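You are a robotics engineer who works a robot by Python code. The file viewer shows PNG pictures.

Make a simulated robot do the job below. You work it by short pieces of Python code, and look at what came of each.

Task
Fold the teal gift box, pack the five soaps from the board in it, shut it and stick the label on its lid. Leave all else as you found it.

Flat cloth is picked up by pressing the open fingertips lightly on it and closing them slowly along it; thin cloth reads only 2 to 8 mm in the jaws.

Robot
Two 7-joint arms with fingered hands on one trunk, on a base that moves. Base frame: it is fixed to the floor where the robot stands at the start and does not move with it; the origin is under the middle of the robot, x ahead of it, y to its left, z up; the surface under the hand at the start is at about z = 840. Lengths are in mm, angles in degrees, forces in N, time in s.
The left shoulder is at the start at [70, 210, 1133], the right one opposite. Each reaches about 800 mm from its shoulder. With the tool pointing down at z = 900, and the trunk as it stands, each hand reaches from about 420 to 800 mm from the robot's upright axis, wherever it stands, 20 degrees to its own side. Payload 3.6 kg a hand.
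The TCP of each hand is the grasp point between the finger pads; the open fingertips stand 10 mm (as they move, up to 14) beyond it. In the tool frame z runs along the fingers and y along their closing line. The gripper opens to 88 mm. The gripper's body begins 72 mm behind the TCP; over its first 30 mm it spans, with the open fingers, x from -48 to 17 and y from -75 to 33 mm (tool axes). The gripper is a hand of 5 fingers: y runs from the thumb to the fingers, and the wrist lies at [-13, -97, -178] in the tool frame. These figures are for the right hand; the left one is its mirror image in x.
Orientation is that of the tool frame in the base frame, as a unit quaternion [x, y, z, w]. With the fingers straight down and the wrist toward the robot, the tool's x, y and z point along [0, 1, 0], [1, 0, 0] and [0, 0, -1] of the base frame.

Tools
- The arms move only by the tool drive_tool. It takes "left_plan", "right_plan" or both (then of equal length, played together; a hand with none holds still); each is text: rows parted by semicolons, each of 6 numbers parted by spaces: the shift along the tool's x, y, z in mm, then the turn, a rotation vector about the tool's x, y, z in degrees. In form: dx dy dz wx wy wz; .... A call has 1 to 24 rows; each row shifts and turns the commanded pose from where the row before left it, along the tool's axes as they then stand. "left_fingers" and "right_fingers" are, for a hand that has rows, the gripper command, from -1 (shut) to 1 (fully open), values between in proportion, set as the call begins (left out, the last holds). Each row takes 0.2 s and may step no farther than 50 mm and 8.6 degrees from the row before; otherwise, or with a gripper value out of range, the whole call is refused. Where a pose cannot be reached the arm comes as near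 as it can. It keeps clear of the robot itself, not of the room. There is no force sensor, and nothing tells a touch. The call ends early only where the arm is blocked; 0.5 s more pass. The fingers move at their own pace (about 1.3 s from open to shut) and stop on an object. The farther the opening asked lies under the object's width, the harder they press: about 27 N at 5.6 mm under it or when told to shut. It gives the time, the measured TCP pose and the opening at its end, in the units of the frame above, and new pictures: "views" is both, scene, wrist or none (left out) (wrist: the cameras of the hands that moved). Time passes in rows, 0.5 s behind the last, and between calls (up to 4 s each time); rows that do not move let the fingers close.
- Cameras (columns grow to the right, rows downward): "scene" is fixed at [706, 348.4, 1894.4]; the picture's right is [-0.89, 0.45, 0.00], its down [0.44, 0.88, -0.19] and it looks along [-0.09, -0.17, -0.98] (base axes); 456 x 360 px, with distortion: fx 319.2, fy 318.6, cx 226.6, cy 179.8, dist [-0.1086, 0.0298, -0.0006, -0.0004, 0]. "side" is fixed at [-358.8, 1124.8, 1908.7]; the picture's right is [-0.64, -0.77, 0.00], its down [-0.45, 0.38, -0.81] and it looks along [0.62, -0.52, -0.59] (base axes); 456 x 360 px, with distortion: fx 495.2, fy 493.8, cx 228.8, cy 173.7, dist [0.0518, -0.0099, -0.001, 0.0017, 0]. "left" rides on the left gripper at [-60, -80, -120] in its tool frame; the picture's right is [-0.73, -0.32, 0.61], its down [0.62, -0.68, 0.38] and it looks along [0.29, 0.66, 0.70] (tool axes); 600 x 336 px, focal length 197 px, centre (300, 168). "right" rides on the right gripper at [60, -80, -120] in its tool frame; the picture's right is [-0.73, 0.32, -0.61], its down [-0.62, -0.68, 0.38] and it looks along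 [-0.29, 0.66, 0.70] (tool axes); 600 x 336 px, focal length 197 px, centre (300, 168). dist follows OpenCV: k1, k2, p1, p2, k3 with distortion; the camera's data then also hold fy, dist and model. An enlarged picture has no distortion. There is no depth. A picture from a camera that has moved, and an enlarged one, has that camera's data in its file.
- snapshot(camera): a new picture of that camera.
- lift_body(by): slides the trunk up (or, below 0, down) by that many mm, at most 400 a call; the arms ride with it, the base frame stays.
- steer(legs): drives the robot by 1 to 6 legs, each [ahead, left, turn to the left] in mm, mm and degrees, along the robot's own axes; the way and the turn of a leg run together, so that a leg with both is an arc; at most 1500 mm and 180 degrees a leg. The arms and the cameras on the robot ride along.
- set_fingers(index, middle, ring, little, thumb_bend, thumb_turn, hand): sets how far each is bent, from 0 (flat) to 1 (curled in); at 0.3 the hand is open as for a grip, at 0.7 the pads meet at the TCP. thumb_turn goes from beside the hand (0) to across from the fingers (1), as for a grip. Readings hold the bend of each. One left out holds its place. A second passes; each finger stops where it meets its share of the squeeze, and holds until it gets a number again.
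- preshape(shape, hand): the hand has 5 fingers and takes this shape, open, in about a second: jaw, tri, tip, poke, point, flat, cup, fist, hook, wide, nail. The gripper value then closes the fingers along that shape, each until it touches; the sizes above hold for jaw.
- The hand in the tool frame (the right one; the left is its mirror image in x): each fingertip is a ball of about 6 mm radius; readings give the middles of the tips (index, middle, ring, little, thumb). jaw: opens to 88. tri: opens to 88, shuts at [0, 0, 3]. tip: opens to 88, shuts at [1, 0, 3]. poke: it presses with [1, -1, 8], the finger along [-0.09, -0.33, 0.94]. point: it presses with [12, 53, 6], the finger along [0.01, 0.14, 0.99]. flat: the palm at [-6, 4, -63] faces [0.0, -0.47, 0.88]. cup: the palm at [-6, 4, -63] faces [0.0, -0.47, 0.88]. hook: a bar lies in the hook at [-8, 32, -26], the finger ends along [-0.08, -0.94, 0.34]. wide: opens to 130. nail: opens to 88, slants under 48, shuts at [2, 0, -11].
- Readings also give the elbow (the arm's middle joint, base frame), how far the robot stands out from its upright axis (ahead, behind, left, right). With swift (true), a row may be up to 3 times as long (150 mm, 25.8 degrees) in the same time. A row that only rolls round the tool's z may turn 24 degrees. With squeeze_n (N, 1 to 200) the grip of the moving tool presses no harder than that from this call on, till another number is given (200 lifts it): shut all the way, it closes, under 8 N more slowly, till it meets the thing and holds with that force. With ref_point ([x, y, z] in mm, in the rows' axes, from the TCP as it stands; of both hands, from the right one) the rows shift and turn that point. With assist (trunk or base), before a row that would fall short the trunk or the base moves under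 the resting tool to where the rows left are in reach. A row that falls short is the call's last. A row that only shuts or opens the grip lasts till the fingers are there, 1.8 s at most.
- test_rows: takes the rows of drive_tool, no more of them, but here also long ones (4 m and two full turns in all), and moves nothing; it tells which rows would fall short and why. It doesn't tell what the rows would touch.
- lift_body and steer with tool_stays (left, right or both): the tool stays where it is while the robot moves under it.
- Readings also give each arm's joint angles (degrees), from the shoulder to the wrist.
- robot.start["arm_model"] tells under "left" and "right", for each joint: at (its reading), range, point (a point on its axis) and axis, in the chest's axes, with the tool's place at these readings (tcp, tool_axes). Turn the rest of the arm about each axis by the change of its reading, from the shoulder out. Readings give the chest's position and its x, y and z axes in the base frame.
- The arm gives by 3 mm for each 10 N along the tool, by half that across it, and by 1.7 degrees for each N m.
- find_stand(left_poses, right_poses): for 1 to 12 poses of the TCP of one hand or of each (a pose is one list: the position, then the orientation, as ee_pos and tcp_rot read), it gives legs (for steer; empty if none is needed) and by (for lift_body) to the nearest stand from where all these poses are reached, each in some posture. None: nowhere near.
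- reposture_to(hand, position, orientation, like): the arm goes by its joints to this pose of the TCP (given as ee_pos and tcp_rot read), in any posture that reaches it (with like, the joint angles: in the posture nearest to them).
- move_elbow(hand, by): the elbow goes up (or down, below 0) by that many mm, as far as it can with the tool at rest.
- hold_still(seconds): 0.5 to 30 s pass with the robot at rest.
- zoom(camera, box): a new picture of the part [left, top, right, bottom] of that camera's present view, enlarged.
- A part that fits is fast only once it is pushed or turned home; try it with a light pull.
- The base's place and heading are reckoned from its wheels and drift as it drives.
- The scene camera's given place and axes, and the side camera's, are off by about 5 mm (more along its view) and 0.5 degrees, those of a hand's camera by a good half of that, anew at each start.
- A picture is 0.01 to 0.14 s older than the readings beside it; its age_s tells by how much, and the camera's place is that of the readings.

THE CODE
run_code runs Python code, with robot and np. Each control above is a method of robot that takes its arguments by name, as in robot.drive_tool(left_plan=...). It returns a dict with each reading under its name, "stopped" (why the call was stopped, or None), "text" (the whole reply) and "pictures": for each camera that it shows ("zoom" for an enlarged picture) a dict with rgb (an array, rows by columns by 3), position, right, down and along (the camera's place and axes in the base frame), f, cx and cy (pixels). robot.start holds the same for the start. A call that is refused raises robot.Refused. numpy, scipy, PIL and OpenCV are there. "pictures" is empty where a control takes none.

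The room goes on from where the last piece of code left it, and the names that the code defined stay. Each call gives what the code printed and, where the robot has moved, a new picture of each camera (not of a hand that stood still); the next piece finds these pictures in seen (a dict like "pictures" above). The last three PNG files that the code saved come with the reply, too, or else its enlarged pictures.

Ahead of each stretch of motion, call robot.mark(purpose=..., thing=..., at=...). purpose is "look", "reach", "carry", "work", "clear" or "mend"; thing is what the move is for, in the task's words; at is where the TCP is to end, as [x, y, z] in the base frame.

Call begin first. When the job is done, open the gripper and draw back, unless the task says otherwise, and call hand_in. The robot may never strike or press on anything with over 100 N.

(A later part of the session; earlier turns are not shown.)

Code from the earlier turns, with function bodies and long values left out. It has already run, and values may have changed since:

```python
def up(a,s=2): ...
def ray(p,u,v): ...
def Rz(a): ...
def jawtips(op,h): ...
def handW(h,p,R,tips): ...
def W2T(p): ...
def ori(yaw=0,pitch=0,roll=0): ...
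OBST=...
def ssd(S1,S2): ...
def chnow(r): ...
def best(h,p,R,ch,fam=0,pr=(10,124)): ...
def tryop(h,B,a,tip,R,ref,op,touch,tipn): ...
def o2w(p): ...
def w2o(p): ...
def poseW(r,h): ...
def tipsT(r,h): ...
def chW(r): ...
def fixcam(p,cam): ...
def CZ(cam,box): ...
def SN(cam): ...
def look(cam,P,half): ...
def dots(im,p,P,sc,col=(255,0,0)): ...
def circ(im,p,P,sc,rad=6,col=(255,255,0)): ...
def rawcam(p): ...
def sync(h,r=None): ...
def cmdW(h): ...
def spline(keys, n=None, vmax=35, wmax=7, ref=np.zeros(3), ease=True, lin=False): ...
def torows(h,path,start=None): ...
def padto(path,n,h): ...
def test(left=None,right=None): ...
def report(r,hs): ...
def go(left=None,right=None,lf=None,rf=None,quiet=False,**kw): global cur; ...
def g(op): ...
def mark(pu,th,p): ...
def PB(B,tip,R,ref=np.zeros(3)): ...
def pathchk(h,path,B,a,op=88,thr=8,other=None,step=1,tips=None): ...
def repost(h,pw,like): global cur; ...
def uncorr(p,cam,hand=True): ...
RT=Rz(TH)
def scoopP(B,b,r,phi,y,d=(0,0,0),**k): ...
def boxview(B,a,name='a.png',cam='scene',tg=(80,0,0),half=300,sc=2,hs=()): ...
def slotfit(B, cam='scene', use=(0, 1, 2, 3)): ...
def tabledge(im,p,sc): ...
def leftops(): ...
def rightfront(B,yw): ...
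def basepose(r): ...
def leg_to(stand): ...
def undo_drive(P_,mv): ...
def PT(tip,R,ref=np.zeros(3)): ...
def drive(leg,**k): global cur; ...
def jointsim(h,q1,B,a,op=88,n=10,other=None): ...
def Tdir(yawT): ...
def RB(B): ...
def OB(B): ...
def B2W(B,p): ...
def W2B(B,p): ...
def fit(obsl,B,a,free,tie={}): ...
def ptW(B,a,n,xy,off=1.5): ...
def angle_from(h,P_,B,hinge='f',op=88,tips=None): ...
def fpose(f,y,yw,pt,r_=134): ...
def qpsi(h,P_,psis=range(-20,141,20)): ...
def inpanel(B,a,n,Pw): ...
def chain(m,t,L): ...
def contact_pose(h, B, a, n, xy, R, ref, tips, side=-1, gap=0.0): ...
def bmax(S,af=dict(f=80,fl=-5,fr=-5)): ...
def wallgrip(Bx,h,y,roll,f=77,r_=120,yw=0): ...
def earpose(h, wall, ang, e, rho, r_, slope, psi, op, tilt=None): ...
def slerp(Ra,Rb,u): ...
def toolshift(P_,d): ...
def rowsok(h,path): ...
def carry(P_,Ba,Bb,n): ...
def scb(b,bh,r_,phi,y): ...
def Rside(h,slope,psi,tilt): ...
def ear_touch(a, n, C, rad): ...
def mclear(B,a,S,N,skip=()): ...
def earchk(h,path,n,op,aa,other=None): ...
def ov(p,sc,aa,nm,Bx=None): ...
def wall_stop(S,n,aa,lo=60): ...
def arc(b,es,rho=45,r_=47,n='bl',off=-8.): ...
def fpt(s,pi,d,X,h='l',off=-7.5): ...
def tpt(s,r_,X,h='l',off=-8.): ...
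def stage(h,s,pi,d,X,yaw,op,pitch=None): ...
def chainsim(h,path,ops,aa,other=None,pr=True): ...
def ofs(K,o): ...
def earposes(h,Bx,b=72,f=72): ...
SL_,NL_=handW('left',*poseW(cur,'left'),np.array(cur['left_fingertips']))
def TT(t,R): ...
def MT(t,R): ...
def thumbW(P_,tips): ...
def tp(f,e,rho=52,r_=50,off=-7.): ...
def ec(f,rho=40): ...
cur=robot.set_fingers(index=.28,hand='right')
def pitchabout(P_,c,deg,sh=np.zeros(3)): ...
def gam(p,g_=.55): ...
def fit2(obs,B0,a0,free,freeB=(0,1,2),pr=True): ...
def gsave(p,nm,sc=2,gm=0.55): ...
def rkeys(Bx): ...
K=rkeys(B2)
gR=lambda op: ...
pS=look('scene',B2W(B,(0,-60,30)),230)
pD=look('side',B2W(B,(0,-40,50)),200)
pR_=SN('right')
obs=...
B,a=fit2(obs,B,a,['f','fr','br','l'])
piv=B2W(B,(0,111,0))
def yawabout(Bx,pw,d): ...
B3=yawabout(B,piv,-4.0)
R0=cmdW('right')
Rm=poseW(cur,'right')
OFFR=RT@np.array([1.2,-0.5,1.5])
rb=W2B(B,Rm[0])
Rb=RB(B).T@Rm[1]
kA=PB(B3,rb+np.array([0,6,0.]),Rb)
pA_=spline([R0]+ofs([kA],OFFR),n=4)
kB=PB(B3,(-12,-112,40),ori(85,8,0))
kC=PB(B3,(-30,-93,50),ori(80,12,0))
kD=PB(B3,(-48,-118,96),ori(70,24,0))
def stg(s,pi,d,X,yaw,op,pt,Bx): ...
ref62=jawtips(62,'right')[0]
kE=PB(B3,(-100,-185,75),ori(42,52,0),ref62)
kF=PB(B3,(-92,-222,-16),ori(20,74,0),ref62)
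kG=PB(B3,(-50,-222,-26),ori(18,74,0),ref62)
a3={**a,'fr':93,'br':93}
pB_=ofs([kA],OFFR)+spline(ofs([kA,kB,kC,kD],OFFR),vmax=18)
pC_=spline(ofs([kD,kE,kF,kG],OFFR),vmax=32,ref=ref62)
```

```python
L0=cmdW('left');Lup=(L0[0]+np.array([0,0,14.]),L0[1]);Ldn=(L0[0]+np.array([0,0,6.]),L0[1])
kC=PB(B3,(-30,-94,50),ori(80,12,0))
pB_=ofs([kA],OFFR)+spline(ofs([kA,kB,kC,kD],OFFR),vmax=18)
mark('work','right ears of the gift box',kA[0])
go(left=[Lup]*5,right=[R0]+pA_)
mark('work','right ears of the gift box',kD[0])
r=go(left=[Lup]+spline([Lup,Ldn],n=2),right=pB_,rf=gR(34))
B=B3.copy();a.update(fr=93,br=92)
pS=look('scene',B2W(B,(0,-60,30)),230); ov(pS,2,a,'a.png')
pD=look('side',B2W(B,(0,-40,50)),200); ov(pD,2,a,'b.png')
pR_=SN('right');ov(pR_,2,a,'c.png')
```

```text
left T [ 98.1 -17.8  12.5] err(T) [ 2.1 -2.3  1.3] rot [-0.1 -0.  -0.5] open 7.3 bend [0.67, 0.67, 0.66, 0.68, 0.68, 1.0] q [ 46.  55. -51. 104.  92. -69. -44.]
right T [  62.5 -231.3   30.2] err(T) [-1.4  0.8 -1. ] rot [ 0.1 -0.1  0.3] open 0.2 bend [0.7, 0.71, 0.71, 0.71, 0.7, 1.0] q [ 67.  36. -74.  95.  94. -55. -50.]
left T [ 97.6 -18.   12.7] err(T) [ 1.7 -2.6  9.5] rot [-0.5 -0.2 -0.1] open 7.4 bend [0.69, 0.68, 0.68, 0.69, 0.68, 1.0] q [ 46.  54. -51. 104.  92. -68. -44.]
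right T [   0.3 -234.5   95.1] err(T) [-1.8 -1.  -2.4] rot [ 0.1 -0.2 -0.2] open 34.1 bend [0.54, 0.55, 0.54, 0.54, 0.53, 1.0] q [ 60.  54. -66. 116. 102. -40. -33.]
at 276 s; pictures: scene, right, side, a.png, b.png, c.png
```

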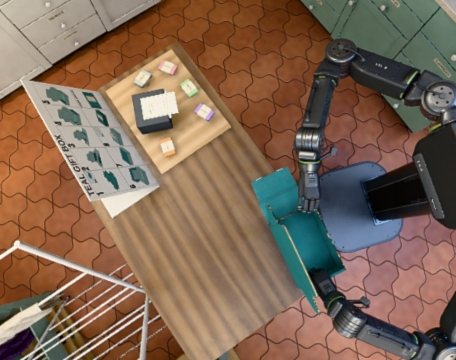

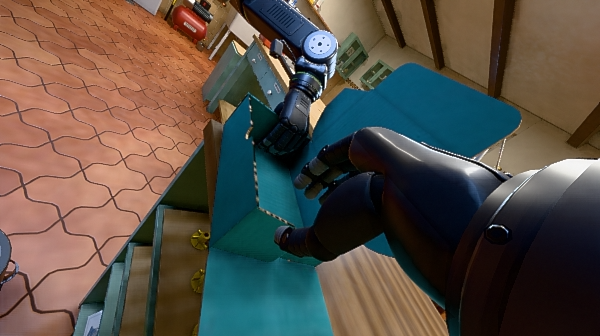

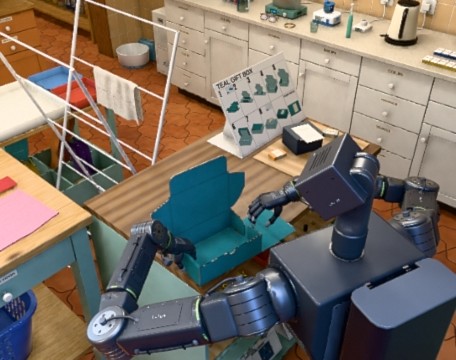

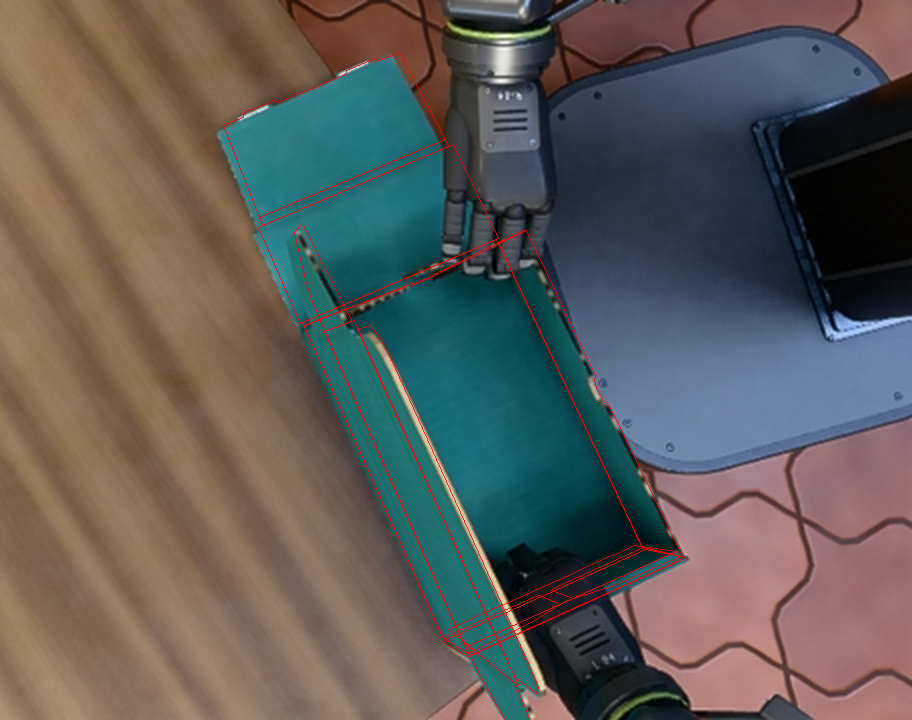

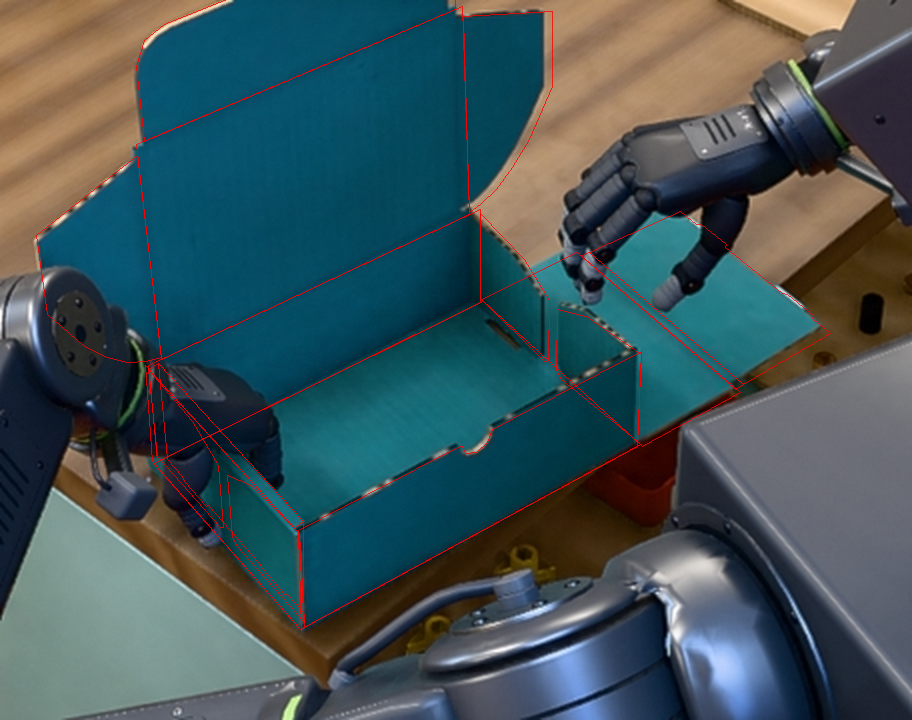

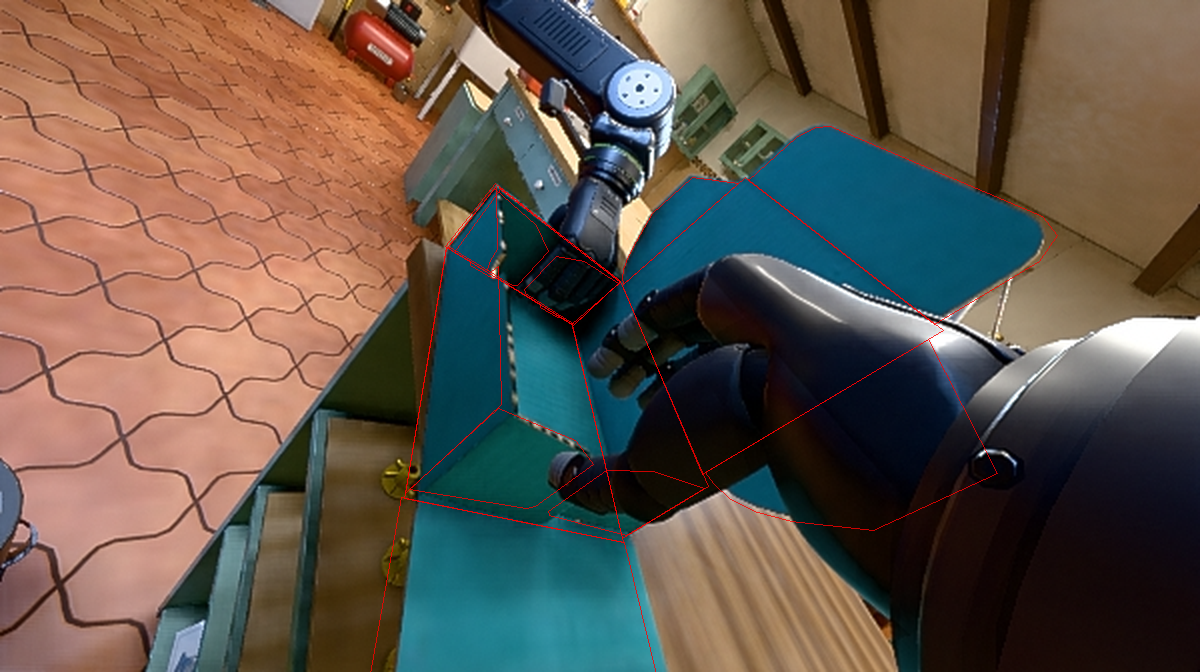

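```python
obs=[(pS,2,'ir',(68.5,-261),(218,132)),(pS,2,'ir',(-68.5,-261),(394,57)),(pS,2,'sr',(75.5,-185.5),(253,231)),(pS,2,'sl',(-75.5,185.5),(689,559)),
     (pD,2,'base',(39.3,-107,1.5),(503,333)),(pD,2,'sl',(-75.5,113.5),(306,629)),(pD,2,'f',(-145.5,-111),(637,350)),(pD,2,'ir',(-68.5,-261),(820,325)),
     (pD,2,'fr',(-127.5,-180.5),(559,303)),(pD,2,'br',(127.5,-180.5),(543,292)),(pS,2,'br',(127.5,-180.5),(426,279)),(pR_,2,'f',(-145.5,-111),(515,413))]
B,a=fit2(obs,B,a,['f','fr','br'])
def onY(p,uv,yT):
    o=W2T(p['position']);d=np.array(ray(p,uv)).ravel()[-3:]@RT;return o+d*(yT-o[1])/d[1]
for uv in ((318,410),(258,487),(225,527),(408,285),(160,608)):print(onY(pR_,np.array(uv)/2,-25).round())
kE=PB(B,(-100,-185,75),ori(42,52,0),ref62);kF=PB(B,(-100,-222,-22),ori(20,74,0),ref62);kG=PB(B,(-50,-222,-30),ori(18,74,0),ref62)
K=[kG]+[stg(s,pi,d,X,yaw,62,pt,B) for s,pi,d,X,yaw,pt in((4,2,33,-50,24,74),(15,10,33,-50,30,74),(35,22,33,-50,36,76),(58,42,33,-47,45,82),(76,54,33,-45,55,None),(90,64,33,-43,66,None))]
pUp=spline(ofs(K,OFFR),vmax=16,wmax=6,ref=ref62)
print(len(pUp))
SL_,NL_=handW('left',*poseW(cur,'left'),np.array(cur['left_fingertips']))
chainsim('right',[(p-OFFR,R) for p,R in pUp],62,a,other=SL_)
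for s,pi,d,X,yaw,pt in((58,42,33,-47,45,82),(76,54,33,-45,55,None),(90,64,33,-43,66,None)):print(stage('right',s,pi,d,X,yaw,62,pt)[3:])
```

```text
B [  73.5 -126.4  -10.6] {'f': np.float64(91.3), 'fr': np.float64(88.2), 'br': np.float64(89.5)} res mm [ 0.7  1.7  2.2  2.1  0.9  2.   1.7  2.7  0.8  4.  13.   1.4]
Traceback (most recent call last):
  File "code178", line 8, in <module>
    for uv in ((318,410),(258,487),(225,527),(408,285),(160,608)):print(onY(pR_,np.array(uv)/2,-25).round())
                                                                        ~~~^^^^^^^^^^^^^^^^^^^^^^^^
  File "code178", line 7, in onY
    o=W2T(p['position']);d=np.array(ray(p,uv)).ravel()[-3:]@RT;return o+d*(yT-o[1])/d[1]
                                    ~~~^^^^^^
TypeError: ray() missing 1 required positional argument: 'v'
at 276 s; pictures: none, as the robot has not moved
```

```python
def onY(p,uv,yT):
    o=W2T(p['position']);d=np.array(ray(p,*uv)).ravel()[-3:]@RT;return o+d*(yT-o[1])/d[1]
for uv in ((318,410),(258,487),(225,527),(408,285),(160,608)):print(onY(pR_,np.array(uv)/2,-25).round())
kE=PB(B,(-100,-185,75),ori(42,52,0),ref62);kF=PB(B,(-100,-222,-22),ori(20,74,0),ref62);kG=PB(B,(-50,-222,-30),ori(18,74,0),ref62)
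K=[kG]+[stg(s,pi,d,X,yaw,62,pt,B) for s,pi,d,X,yaw,pt in((4,2,33,-50,24,74),(15,10,33,-50,30,74),(35,22,33,-50,36,76),(58,42,33,-47,45,82),(76,54,33,-45,55,None),(90,64,33,-43,66,None))]
pUp=spline(ofs(K,OFFR),vmax=16,wmax=6,ref=ref62)
print(len(pUp))
SL_,NL_=handW('left',*poseW(cur,'left'),np.array(cur['left_fingertips']))
chainsim('right',[(p-OFFR,R) for p,R in pUp],62,a,other=SL_)
for s,pi,d,X,yaw,pt in((58,42,33,-47,45,82),(76,54,33,-45,55,None),(90,64,33,-43,66,None)):print(stage('right',s,pi,d,X,yaw,62,pt)[3:])
```

```text
[  10.  -25. -219.]
[  10.  -25. -382.]
[   9.  -25. -486.]
[  5. -25. -33.]
[   7.  -25. -762.]
17
0 [ -60. -233.  -52.] s 3.0 pi 4.0 m 25 [(0.2, 'ir:Mprox'), (7.6, 'table:Mtip'), (30.7, 'pr:Imid'), (36.0, 'sr:Imid')] 299
1 [ -59. -234.  -39.] s 7.0 pi 8.0 m 28 [(0.6, 'ir:Mprox'), (7.1, 'table:Rtip'), (29.7, 'pr:Imid'), (35.0, 'sr:Itip')] 298
2 [ -59. -234.  -24.] s 12.0 pi 10.0 m 30 [(1.0, 'ir:Mprox'), (10.1, 'table:Rtip'), (28.4, 'pr:Itip'), (33.7, 'sr:Itip')] 297
3 [ -58. -233.   -9.] s 17.0 pi 12.0 m 31 [(0.8, 'ir:Mprox'), (22.0, 'table:Mtip'), (27.1, 'pr:Itip'), (32.8, 'sr:Itip')] 294
4 [ -58. -229.    6.] s 21.0 pi 16.0 m 32 [(0.2, 'ir:Imid'), (26.1, 'table:Ttip'), (26.7, 'pr:Itip'), (32.6, 'sr:Itip')] 290
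5 [ -57. -222.   22.] s 29.0 pi 16.0 m 33 [(-0.2, 'ir:Imid'), (23.6, 'table:Ttip'), (26.4, 'pr:Itip'), (32.3, 'sr:Itip')] 283
6 [ -56. -212.   35.] s 37.0 pi 16.0 m 33 [(-0.0, 'ir:Imid'), (20.3, 'table:Ttip'), (26.1, 'pr:Itip'), (32.0, 'sr:Itip')] 275
7 [ -54. -200.   47.] s 21.0 pi 6.0 m 32 [(13.1, 'ir:palm'), (17.4, 'table:Ttip'), (17.6, 'pr:Ttip'), (20.0, 'sr:Ttip')] 266
8 [ -52. -184.   58.] s 23.0 pi 6.0 m 30 [(1.4, 'ir:Tmid'), (2.2, 'pr:Ttip'), (3.1, 'sr:Ttip'), (18.8, 'table:Ttip')] 254
9 [ -49. -168.   65.] s 0.0 pi 0.0 m 29 [(18.1, 'sr:Ttip'), (21.7, 'pr:Ttip'), (22.5, 'table:Ttip'), (23.9, 'ir:Tmid')] 240
10 [ -48. -152.   69.] s 0.0 pi 0.0 m 29 [(21.7, 'sr:Ttip'), (24.0, 'ir:ring'), (25.0, 'table:Ttip'), (31.0, 'pr:Tmid')] 224
11 [ -47. -135.   71.] s 0.0 pi 0.0 m 30 [(18.9, 'fr:Ttip'), (22.0, 'ir:ring'), (24.5, 'sr:Ttip'), (27.5, 'table:Ttip')] 206
12 [ -46. -123.   72.] s 0.0 pi 0.0 m 31 [(8.1, 'fr:Ttip'), (20.3, 'f:Ttip'), (22.6, 'ir:ring'), (25.6, 'sr:Ttip')] 193
13 [ -46. -115.   72.] s 0.0 pi 0.0 m 32 [(2.1, 'fr:Ttip'), (15.9, 'f:Ttip'), (22.2, 'ir:wrist'), (26.1, 'sr:Ttip')] 184
14 [ -46. -109.   72.] s 0.0 pi 0.0 m 33 [(-0.7, 'fr:Ttip'), (13.5, 'f:Ttip'), (23.6, 'ir:wrist'), (26.5, 'sr:Ttip')] 175
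15 [ -47. -106.   71.] s 0.0 pi 0.0 m 37 [(-0.7, 'fr:Ttip'), (12.8, 'f:Ttip'), (26.9, 'sr:Ttip'), (27.4, 'base:Ttip')] 169
16 [ -47. -105.   70.] s 0.0 pi 0.0 m 37 [(1.4, 'fr:Ttip'), (13.1, 'f:Ttip'), (27.3, 'sr:Ttip'), (28.2, 'base:Ttip')] 165
(82, (-51, 51, np.float64(21.5)))
(77.84613740648342, (-50, 37, np.float64(-0.0)))
(58.658124977865626, (-54, 36, np.float64(0.0)))
at 276 s; pictures: none, as the robot has not moved
```

```python
R0=cmdW('right')
pC_=spline([R0]+ofs([kE,kF,kG],OFFR),vmax=34,wmax=7.5,ref=ref62)
for i,(p,R) in enumerate(pC_):
    S,N=handW('right',p-OFFR,R,jawtips(62,'right'));print(i,W2B(B,p+R@ref62).round(),mclear(B,a,S,N)[:2])
tt=test(right=pC_+pUp[:9]);assert 'every row' in tt['text']
mark('work','right side wall of the gift box',pUp[8][0])
r=go(right=pC_+pUp[:9],rf=gR(62))
a.update(sr=50,pr=17,ir=17)
pS=look('scene',B2W(B,(0,-60,30)),230); ov(pS,2,a,'a.png')
pD=look('side',B2W(B,(0,-60,50)),200); ov(pD,2,a,'b.png')
pL_=look('left',B2W(B,(0,-130,60)),130);ov(pL_,2,a,'c.png')
```

```text
0 [ -53. -100.  110.] [(31.8, 'f:Itip'), (32.9, 'fr:Mtip')]
1 [ -64. -116.  107.] [(26.5, 'f:Itip'), (28.4, 'fr:Itip')]
2 [ -75. -133.  104.] [(28.8, 'f:Itip'), (30.6, 'fr:Itip')]
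3 [ -85. -149.   98.] [(38.9, 'f:Itip'), (40.0, 'fr:Itip')]
4 [ -92. -164.   91.] [(51.6, 'f:Itip'), (52.2, 'fr:Itip')]
5 [ -97. -177.   83.] [(55.8, 'ir:Ttip'), (58.1, 'sr:Ttip')]
6 [ -99. -188.   74.] [(52.9, 'ir:Ttip'), (58.0, 'sr:Ttip')]
7 [ -99. -198.   55.] [(48.6, 'ir:Rtip'), (51.2, 'pr:Mtip')]
8 [ -99. -208.   30.] [(26.8, 'ir:Rtip'), (35.1, 'pr:Itip')]
9 [ -99. -215.    6.] [(13.5, 'ir:Rtip'), (29.5, 'pr:Itip')]
10 [ -99. -220.  -13.] [(19.3, 'ir:Rtip'), (35.8, 'pr:Itip')]
11 [ -97. -223.  -22.] [(24.1, 'ir:Rtip'), (40.6, 'pr:Itip')]
12 [ -76. -223.  -27.] [(12.5, 'ir:Rmid'), (34.8, 'pr:Imid')]
13 [ -49. -222.  -28.] [(1.5, 'ir:Mprox'), (7.7, 'table:Mtip')]
every row is in reach
right fingertips at the last pose, as now bent (base frame): [[431.0, 308.0, 920.0], [440.0, 298.0, 920.0], [446.0, 285.0, 920.0], [446.0, 269.0, 924.0], [427.0, 299.0, 874.0]]
right T [ -11.7 -299.9   56.7] err(T) [-1.8 -1.2 -2.7] rot [ 0.2 -0.1 -0. ] open 60.3 bend [0.42, 0.42, 0.42, 0.43, 0.44, 0.99] q [  -7.   18.   -4.  104.  141.  -47. -111.]
at 282 s; pictures: scene, right, side, a.png, b.png, c.png
```

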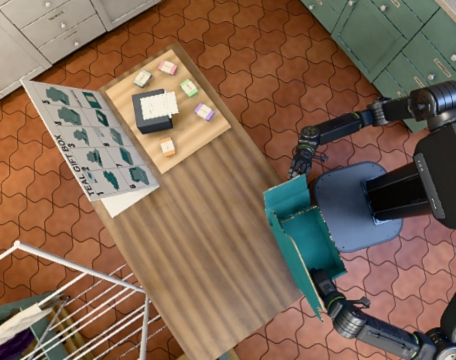

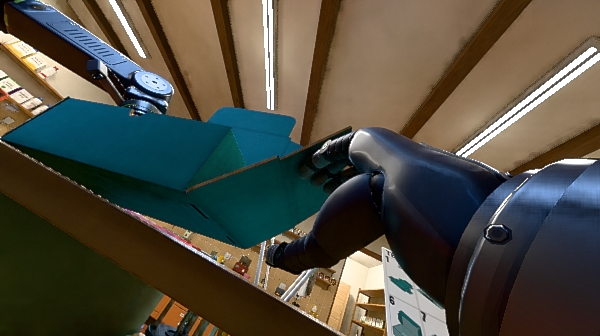

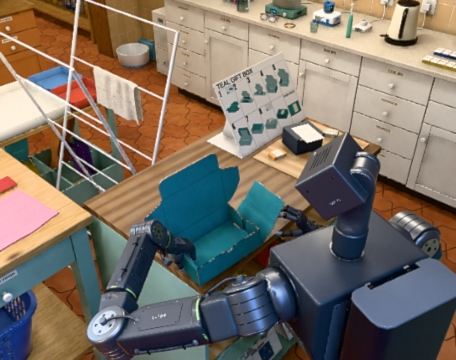

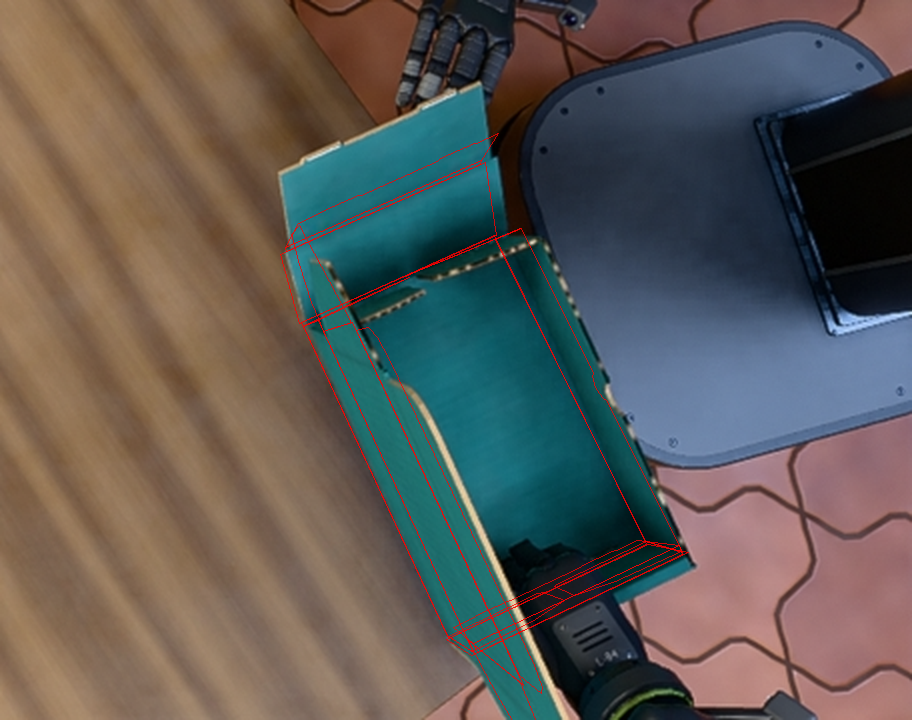

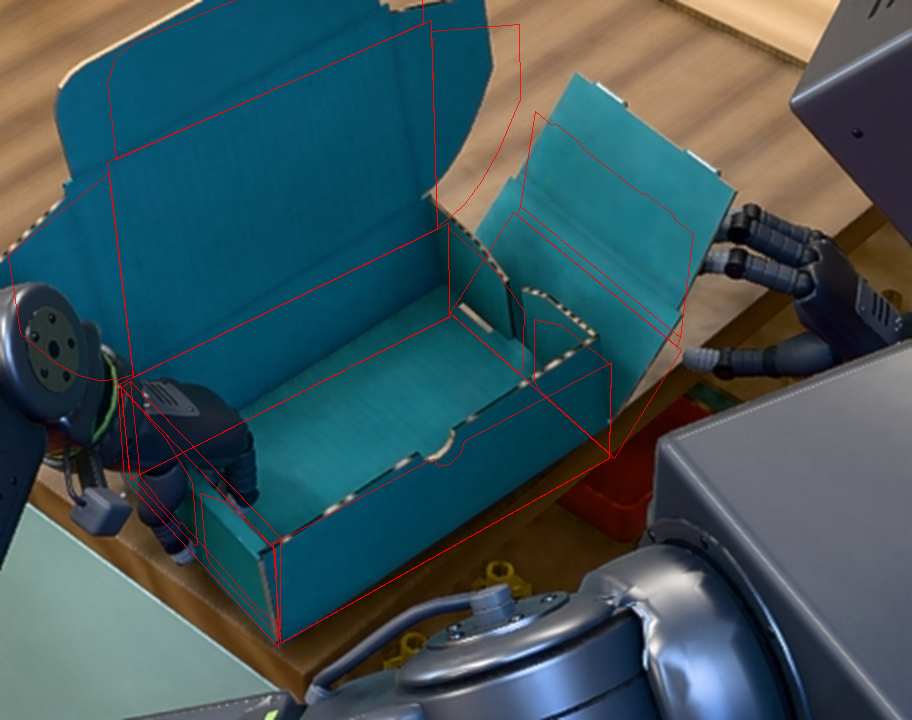

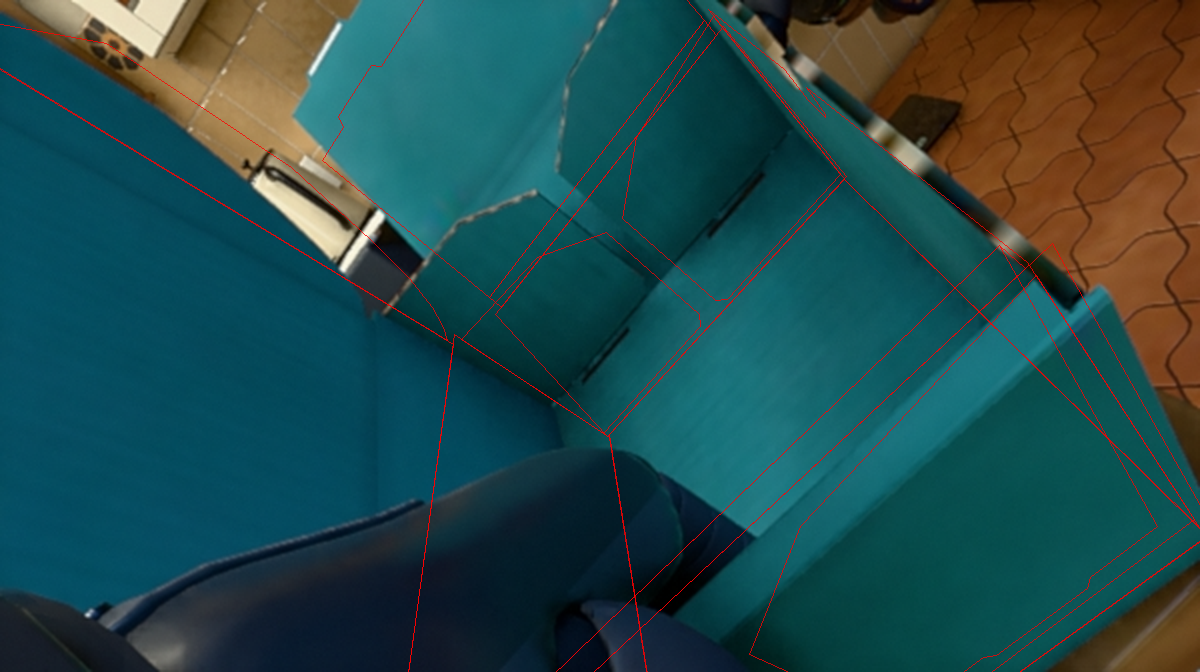

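```python
L0=cmdW('left');Lm=poseW(cur,'left');OFFL=RT@np.array([-1.8,1.5,0.])
print(W2B(B,Lm[0]).round(1))
k1=PB(B,(2,110,27),ori(-90,8,0));k2=PB(B,(2,99,24),ori(-90,2,0));k3=PB(B,(2,97,12),ori(-90,0,0));k4=PB(B,(2,96,3),ori(-90,0,0))
pathL=ofs([(k1[0]-[0,0,6],k1[1]),k1,k1,k1],OFFL)+spline(ofs([k1,k2,k3,k4],OFFL),n=6)
for k in (k1,k2,k3):
    S,N=handW('left',*k,jawtips(88,'left'));print(mclear(B,a,S,N)[:4],mclear(B,a,*thumbW(k,jawtips(88,'left')))[:2])
tt=test(left=pathL);assert 'every row' in tt['text']
mark('mend','floor of the gift box',k3[0])
r=go(left=pathL,lf=1,squeeze_n=200)
print(W2B(B,tipsT(cur,'left')).round(1))
pS=look('scene',B2W(B,(0,-60,30)),230); ov(pS,2,a,'a.png')
pD=look('side',B2W(B,(0,-60,50)),200); ov(pD,2,a,'b.png')
pR_=SN('right');ov(pR_,2,a,'c.png')
```

```text
[  3.4 109.9  11.7]
[(7.9, 'il:palm'), (7.9, 'pl:palm'), (10.4, 'sl:palm'), (15.8, 'bl:palm')] [(29.0, 'table:T0'), (29.6, 'pl:T10')]
[(7.5, 'pl:Tbase'), (7.5, 'sl:Tbase'), (11.5, 'il:palm'), (13.7, 'base:Mtip')] [(14.5, 'pl:T10'), (14.5, 'sl:T10')]
[(0.0, 'base:Mtip'), (0.5, 'pl:Tbase'), (0.5, 'sl:Tbase'), (3.0, 'table:Mtip')] [(5.5, 'pl:T10'), (5.5, 'sl:T10')]
every row is in reach
left fingertips at the last pose, as now bent (base frame): [[488.0, 573.0, 842.0], [502.0, 571.0, 842.0], [516.0, 571.0, 844.0], [528.0, 571.0, 854.0], [494.0, 590.0, 841.0]]
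left T [ 93.2 -31.5  10.2] err(T) [ 2.  -0.6  7.2] rot [-1.4 -0.4  0. ] open 79.0 bend [0.31, 0.32, 0.3, 0.33, 0.35, 0.97] q [ 46.  52. -51. 104.  91. -68. -44.]
[[ -3.   50.2   8.6]
 [ 11.1  49.1   9. ]
 [ 25.   47.1  11.9]
 [ 38.   51.2  27.2]
 [  1.9 147.6   7.6]]
at 286 s; pictures: scene, left, side, a.png, b.png, c.png
```

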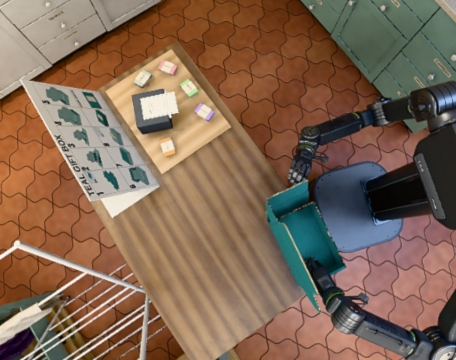

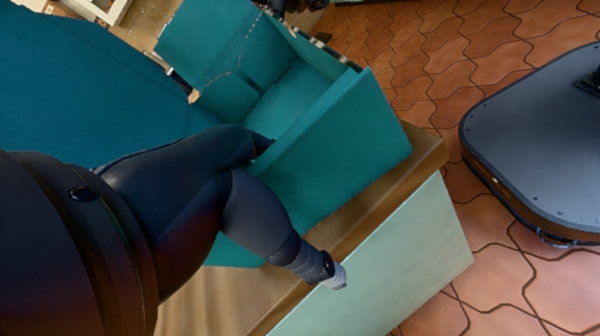

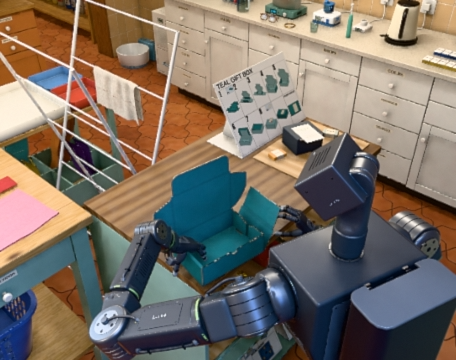

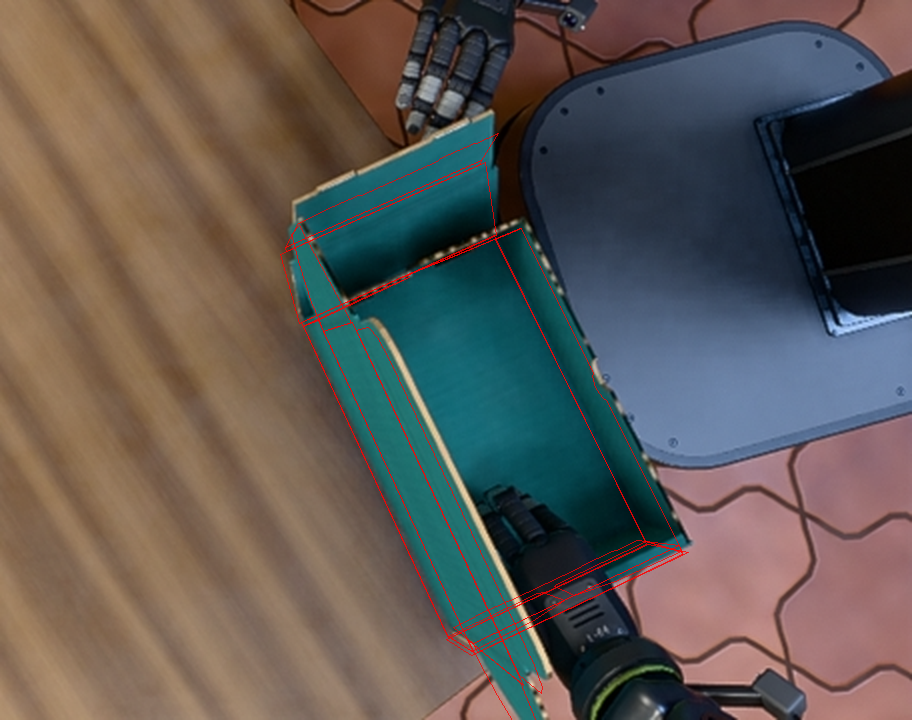

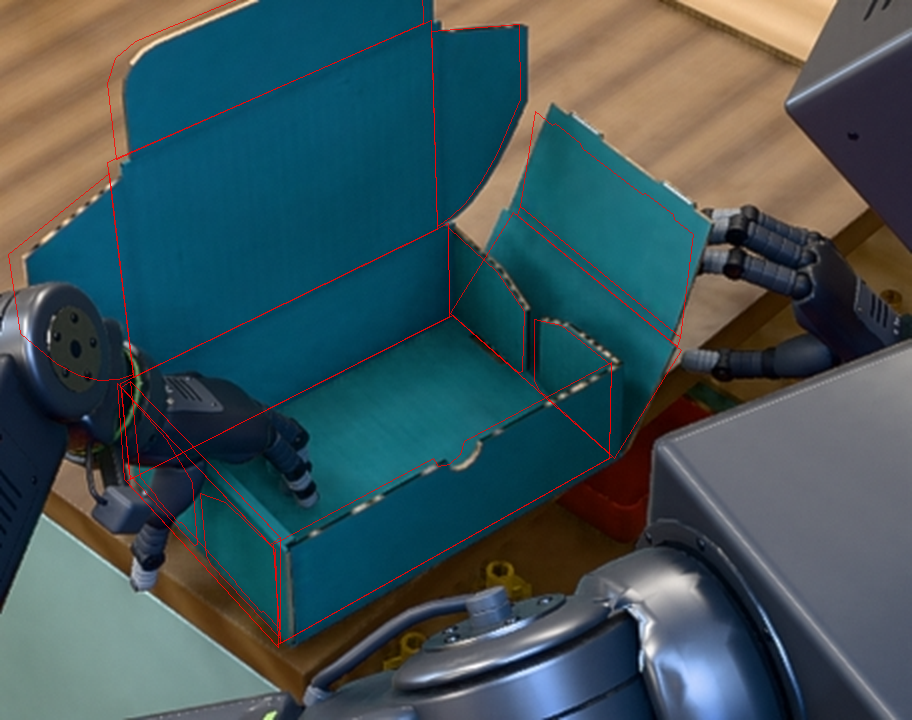

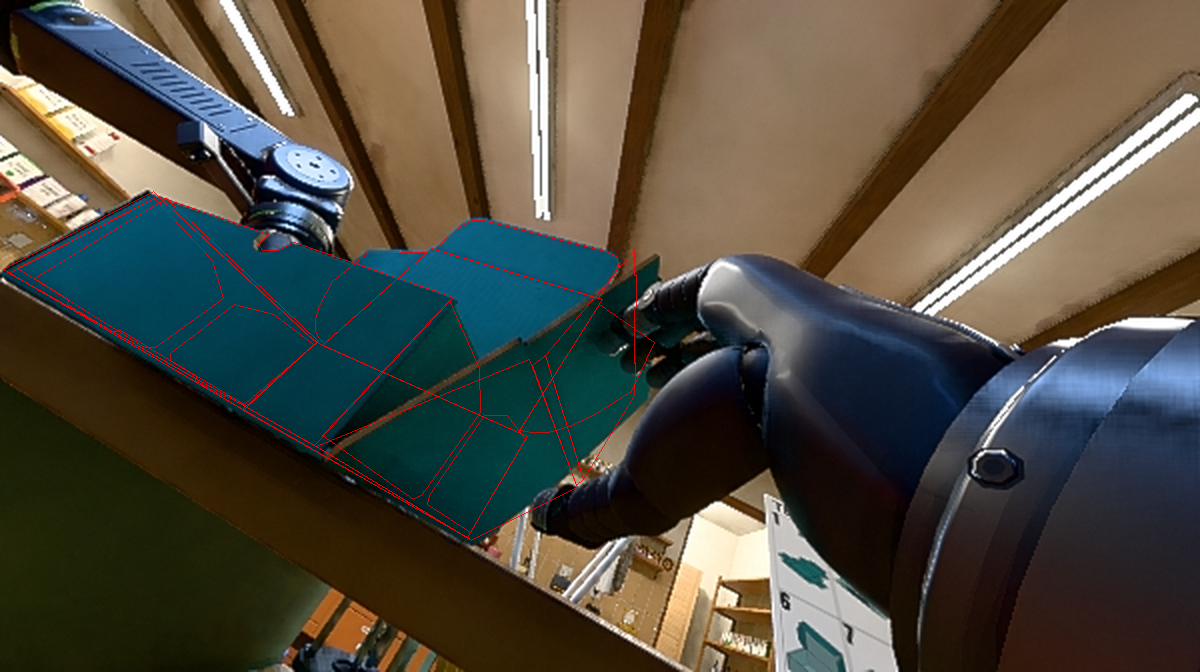

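```python
obs=[(pS,2,'ir',(68.5,-261),(293,203)),(pS,2,'ir',(-68.5,-261),(493,111)),(pS,2,'sr',(-75.5,-185.5),(498,167)),(pS,2,'sl',(-75.5,185.5),(692,544)),(pS,2,'f',(-145.5,-111),(527,220)),
     (pD,2,'sl',(-75.5,113.5),(293,642)),(pD,2,'f',(-145.5,-111),(622,364)),(pD,2,'ir',(-68.5,-261),(713,221)),(pD,2,'ir',(68.5,-261),(552,104)),(pD,2,'sr',(75.5,-185.5),(503,210)),
     (pD,2,'fr',(-127.5,-180.5),(539,320)),(pD,2,'br',(127.5,-180.5),(527,305)),(pR_,2,'sr',(-75.5,-185.5),(520,340)),(pR_,2,'sr',(-75.5,-113.5),(328,456)),(pR_,2,'ir',(-68.5,-261),(657,257))]
a.update(sr=55,pr=6,ir=6)
B,a=fit2(obs,B,a,['f','fr','br','sr','ir'])
print(W2B(B,tipsT(cur,'right')).round(1));print(inpanel(B,a,'ir',tipsT(cur,'right')).round(1))
ov(pR_,2,a,'c.png')
```

```text
B [  70.4 -129.4   -9.9] {'f': np.float64(88.6), 'fr': np.float64(91.6), 'br': np.float64(90.9), 'sr': np.float64(60.6), 'ir': np.float64(0.3)} res mm [1.4 2.  2.7 0.8 1.1 3.7 1.2 0.8 1.2 0.7 0.1 3.9 2.3 2.6 3.6]
[[ -45.1 -170.9   92.2]
 [ -37.2 -181.7   92.1]
 [ -30.4 -193.7   91.9]
 [ -29.7 -209.8   94.5]
 [ -53.8 -183.1   18.7]]
[[ -45.1 -219.9   -9.3]
 [ -37.2 -224.1  -19.3]
 [ -30.4 -228.5  -30.4]
 [ -29.7 -237.2  -44.2]
 [ -53.8 -157.1  -49.4]]
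at 286 s; pictures: c.png
```

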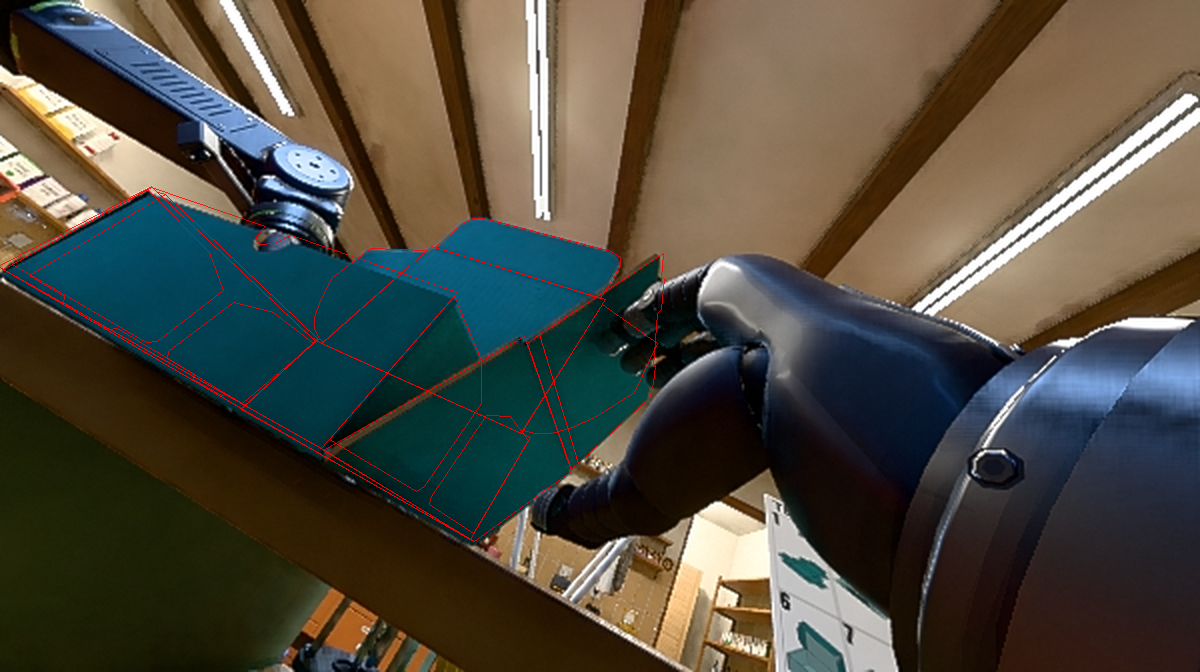

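```python
pS2=look('scene',B2W(B,(70,-130,110)),90);gsave(pS2,'a.png')
pL_=look('left',B2W(B,(70,-140,110)),70);gsave(pL_,'b.png')
pD2=look('side',B2W(B,(70,-130,140)),100);gsave(pD2,'c.png')
```

```text
at 290 s; pictures: a.png, b.png, c.png
```

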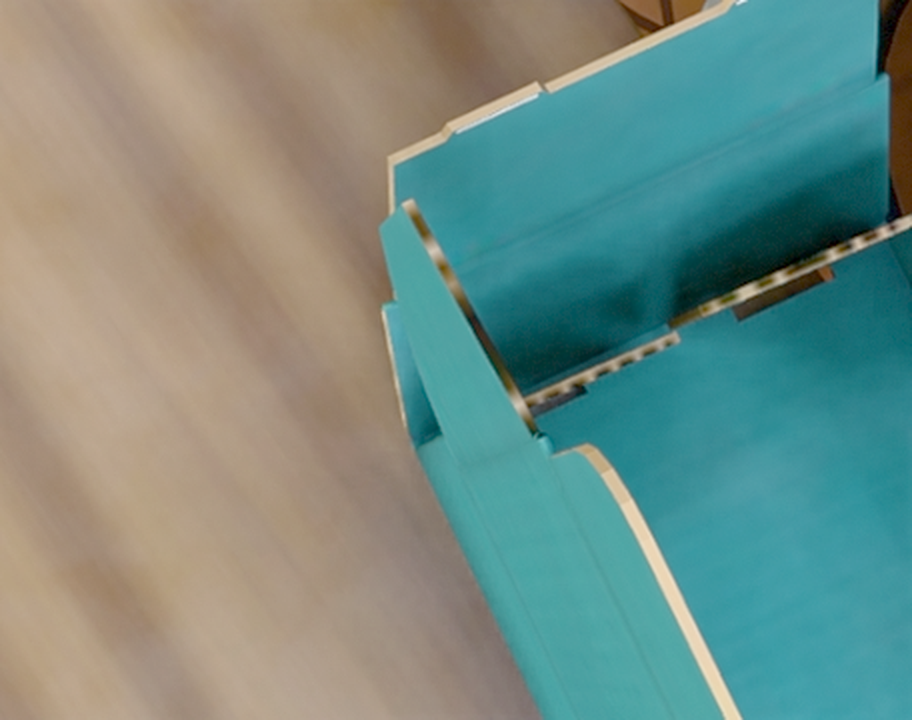

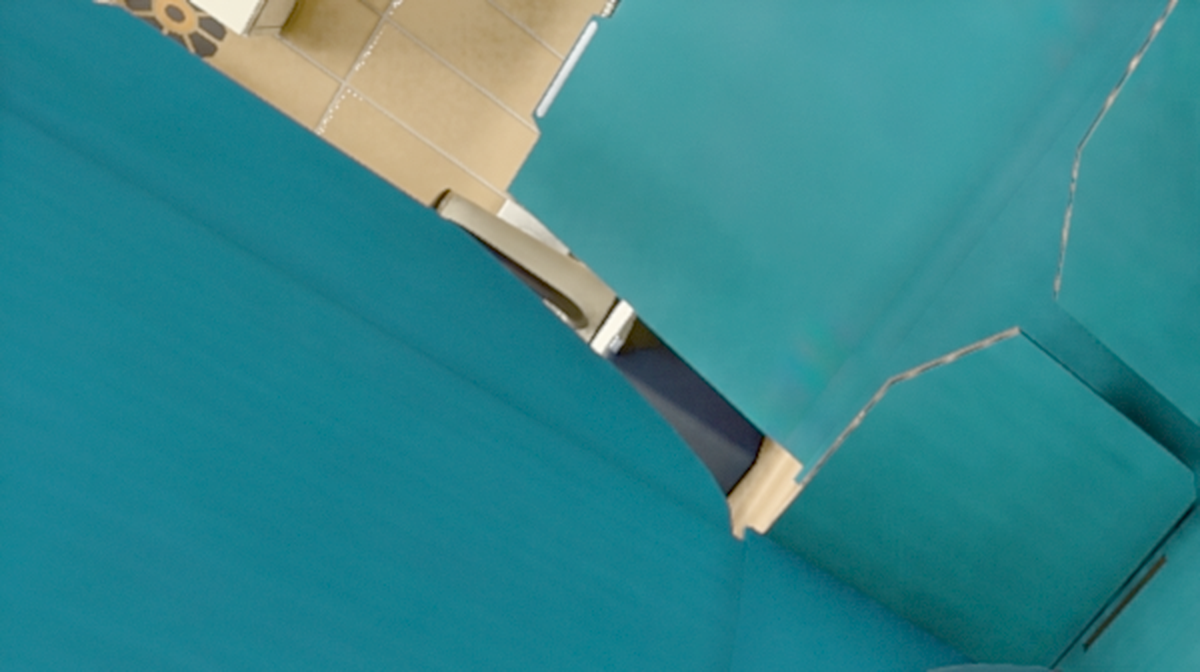

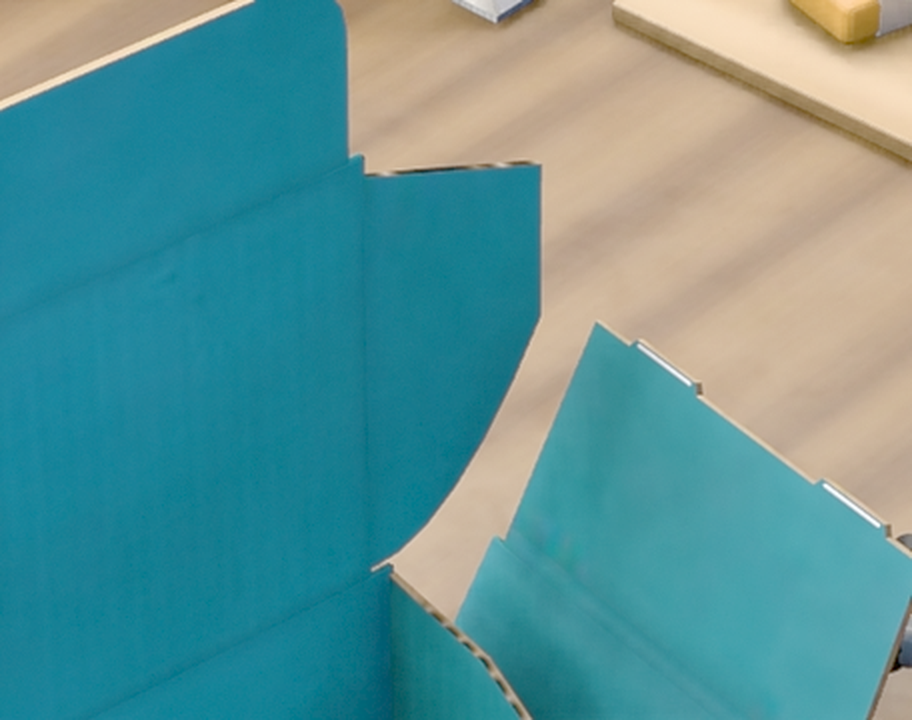

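```python
def tri2(*obs):
    A=np.zeros((3,3));b=np.zeros(3);L=[]
    for p,sc,uv in obs:
        u=(np.array(uv,float)+.5)/sc-.5;d=np.array(ray(p,*u)).ravel()[-3:];d/=np.linalg.norm(d);M=np.eye(3)-np.outer(d,d);A+=M;b+=M@p['position'];L.append((M,p['position']))
    X=np.linalg.solve(A,b);return X,[round(float(np.linalg.norm(M@(X-o))),1) for M,o in L]
for nm,o in (('flap 262',[(pS2,2,(408,202)),(pD2,2,(540,163))]),('flap 210',[(pS2,2,(381,228)),(pD2,2,(540,320))]),('ir corner',[(pS2,2,(392,161)),(pD2,2,(597,322)),(pL_,2,(508,190))]),('sr corner',[(pS2,2,(387,305)),(pD2,2,(497,537))]),('lid corner',[(pS2,2,(540,435)),(pD2,2,(360,156))])):
    X,e=tri2(*o);print(nm,W2B(B,X).round(1),e)
```

```text
flap 262 [  76.9 -165.5  189. ] [0.1, 0.1]
flap 210 [  76.4 -165.9  134.4] [0.2, 0.2]
ir corner [  67.4 -179.2  133.9] [1.1, 0.9, 1.7]
sr corner [  73.1 -149.7   65.2] [0.6, 0.6]
lid corner [  78.2 -104.   217.7] [0.5, 0.5]
at 290 s; pictures: none, as the robot has not moved
```

```python
R0=cmdW('right');Rm=poseW(cur,'right');OFFR=R0[0]-Rm[0];print((OFFR@RT).round(1))
ST=((76,10,29,-45,50,76),(90.5,16,30,-45,60,72),(90.5,45,31,-45,70,62),(90.5,72,34,-43,79,50),(90.5,100,42,-37,85,36),(90.5,128,51,-30,89,17),(90.5,152,55,-27,90,-2))
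K=[stg(s,pi,d,X,yaw,62,pt,B) for s,pi,d,X,yaw,pt in ST]
SL_,NL_=handW('left',*poseW(cur,'left'),np.array(cur['left_fingertips']))
for (s,pi,d,X,yaw,pt),k in zip(ST,K):
    aa={**a,'sr':s,'pr':pi/2,'ir':pi/2}
    S,N=handW('right',*k,jawtips(62,'right'));m,q,el,ps=best('right',*k,chW(cur))
    print(s,pi,W2B(B,k[0]).round(),'thumb',W2B(B,k[0]+k[1]@jawtips(62,'right')[4]).round(),round(m),mclear(B,aa,S,N)[:5],round(ssd(S,SL_)))
pRoll=spline([R0]+ofs(K,OFFR),vmax=14,wmax=6.5,ref=ref62);print(len(pRoll))
tt=test(right=pRoll)
```

```text
[ 0.  -0.   2.9]
76 10 [ -48. -153.   71.] thumb [ -53. -159.   34.] 31 [(-0.0, 'ir:Itip'), (22.5, 'pr:Itip'), (27.4, 'sr:Ttip'), (28.7, 'table:Ttip'), (39.8, 'fr:Ttip')] 194
90.5 16 [ -47. -125.   77.] thumb [ -52. -133.   41.] 31 [(0.0, 'ir:Itip'), (11.8, 'sr:Ttip'), (14.6, 'fr:Ttip'), (23.3, 'f:Ttip'), (23.4, 'pr:Itip')] 169
90.5 45 [ -47. -113.   75.] thumb [ -52. -128.   41.] 29 [(0.0, 'ir:Itip'), (6.8, 'sr:Ttip'), (9.6, 'fr:Ttip'), (20.1, 'f:Ttip'), (21.8, 'pr:Rtip')] 152
90.5 72 [ -43. -105.   69.] thumb [ -47. -127.   40.] 29 [(-0.0, 'ir:Itip'), (5.4, 'sr:Ttip'), (8.3, 'fr:Ttip'), (22.1, 'pr:Ltip'), (23.5, 'f:Ttip')] 132
90.5 100 [-35. -97.  58.] thumb [ -37. -126.   34.] 29 [(-0.2, 'ir:Mtip'), (4.0, 'sr:Ttip'), (7.3, 'fr:Ttip'), (17.9, 'pr:Tmid'), (26.6, 'base:Ttip')] 111
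90.5 128 [-26. -98.  42.] thumb [ -26. -134.   29.] 32 [(0.0, 'ir:Itip'), (11.8, 'sr:Ttip'), (12.9, 'pr:Tbase'), (15.4, 'fr:Ttip'), (22.4, 'table:Ttip')] 96
90.5 152 [ -22. -111.   33.] thumb [ -22. -149.   33.] 34 [(-0.0, 'ir:Itip'), (13.8, 'pr:Tbase'), (13.8, 'sr:Tbase'), (18.1, 'fr:Tbase'), (19.8, 'base:Mtip')] 97
18
every row is in reach
right fingertips at the last pose, as now bent (base frame): [[454.0, 405.0, 869.0], [468.0, 405.0, 870.0], [482.0, 405.0, 873.0], [494.0, 405.0, 884.0], [457.0, 330.0, 874.0]]
at 292 s; pictures: scene, left, side
```

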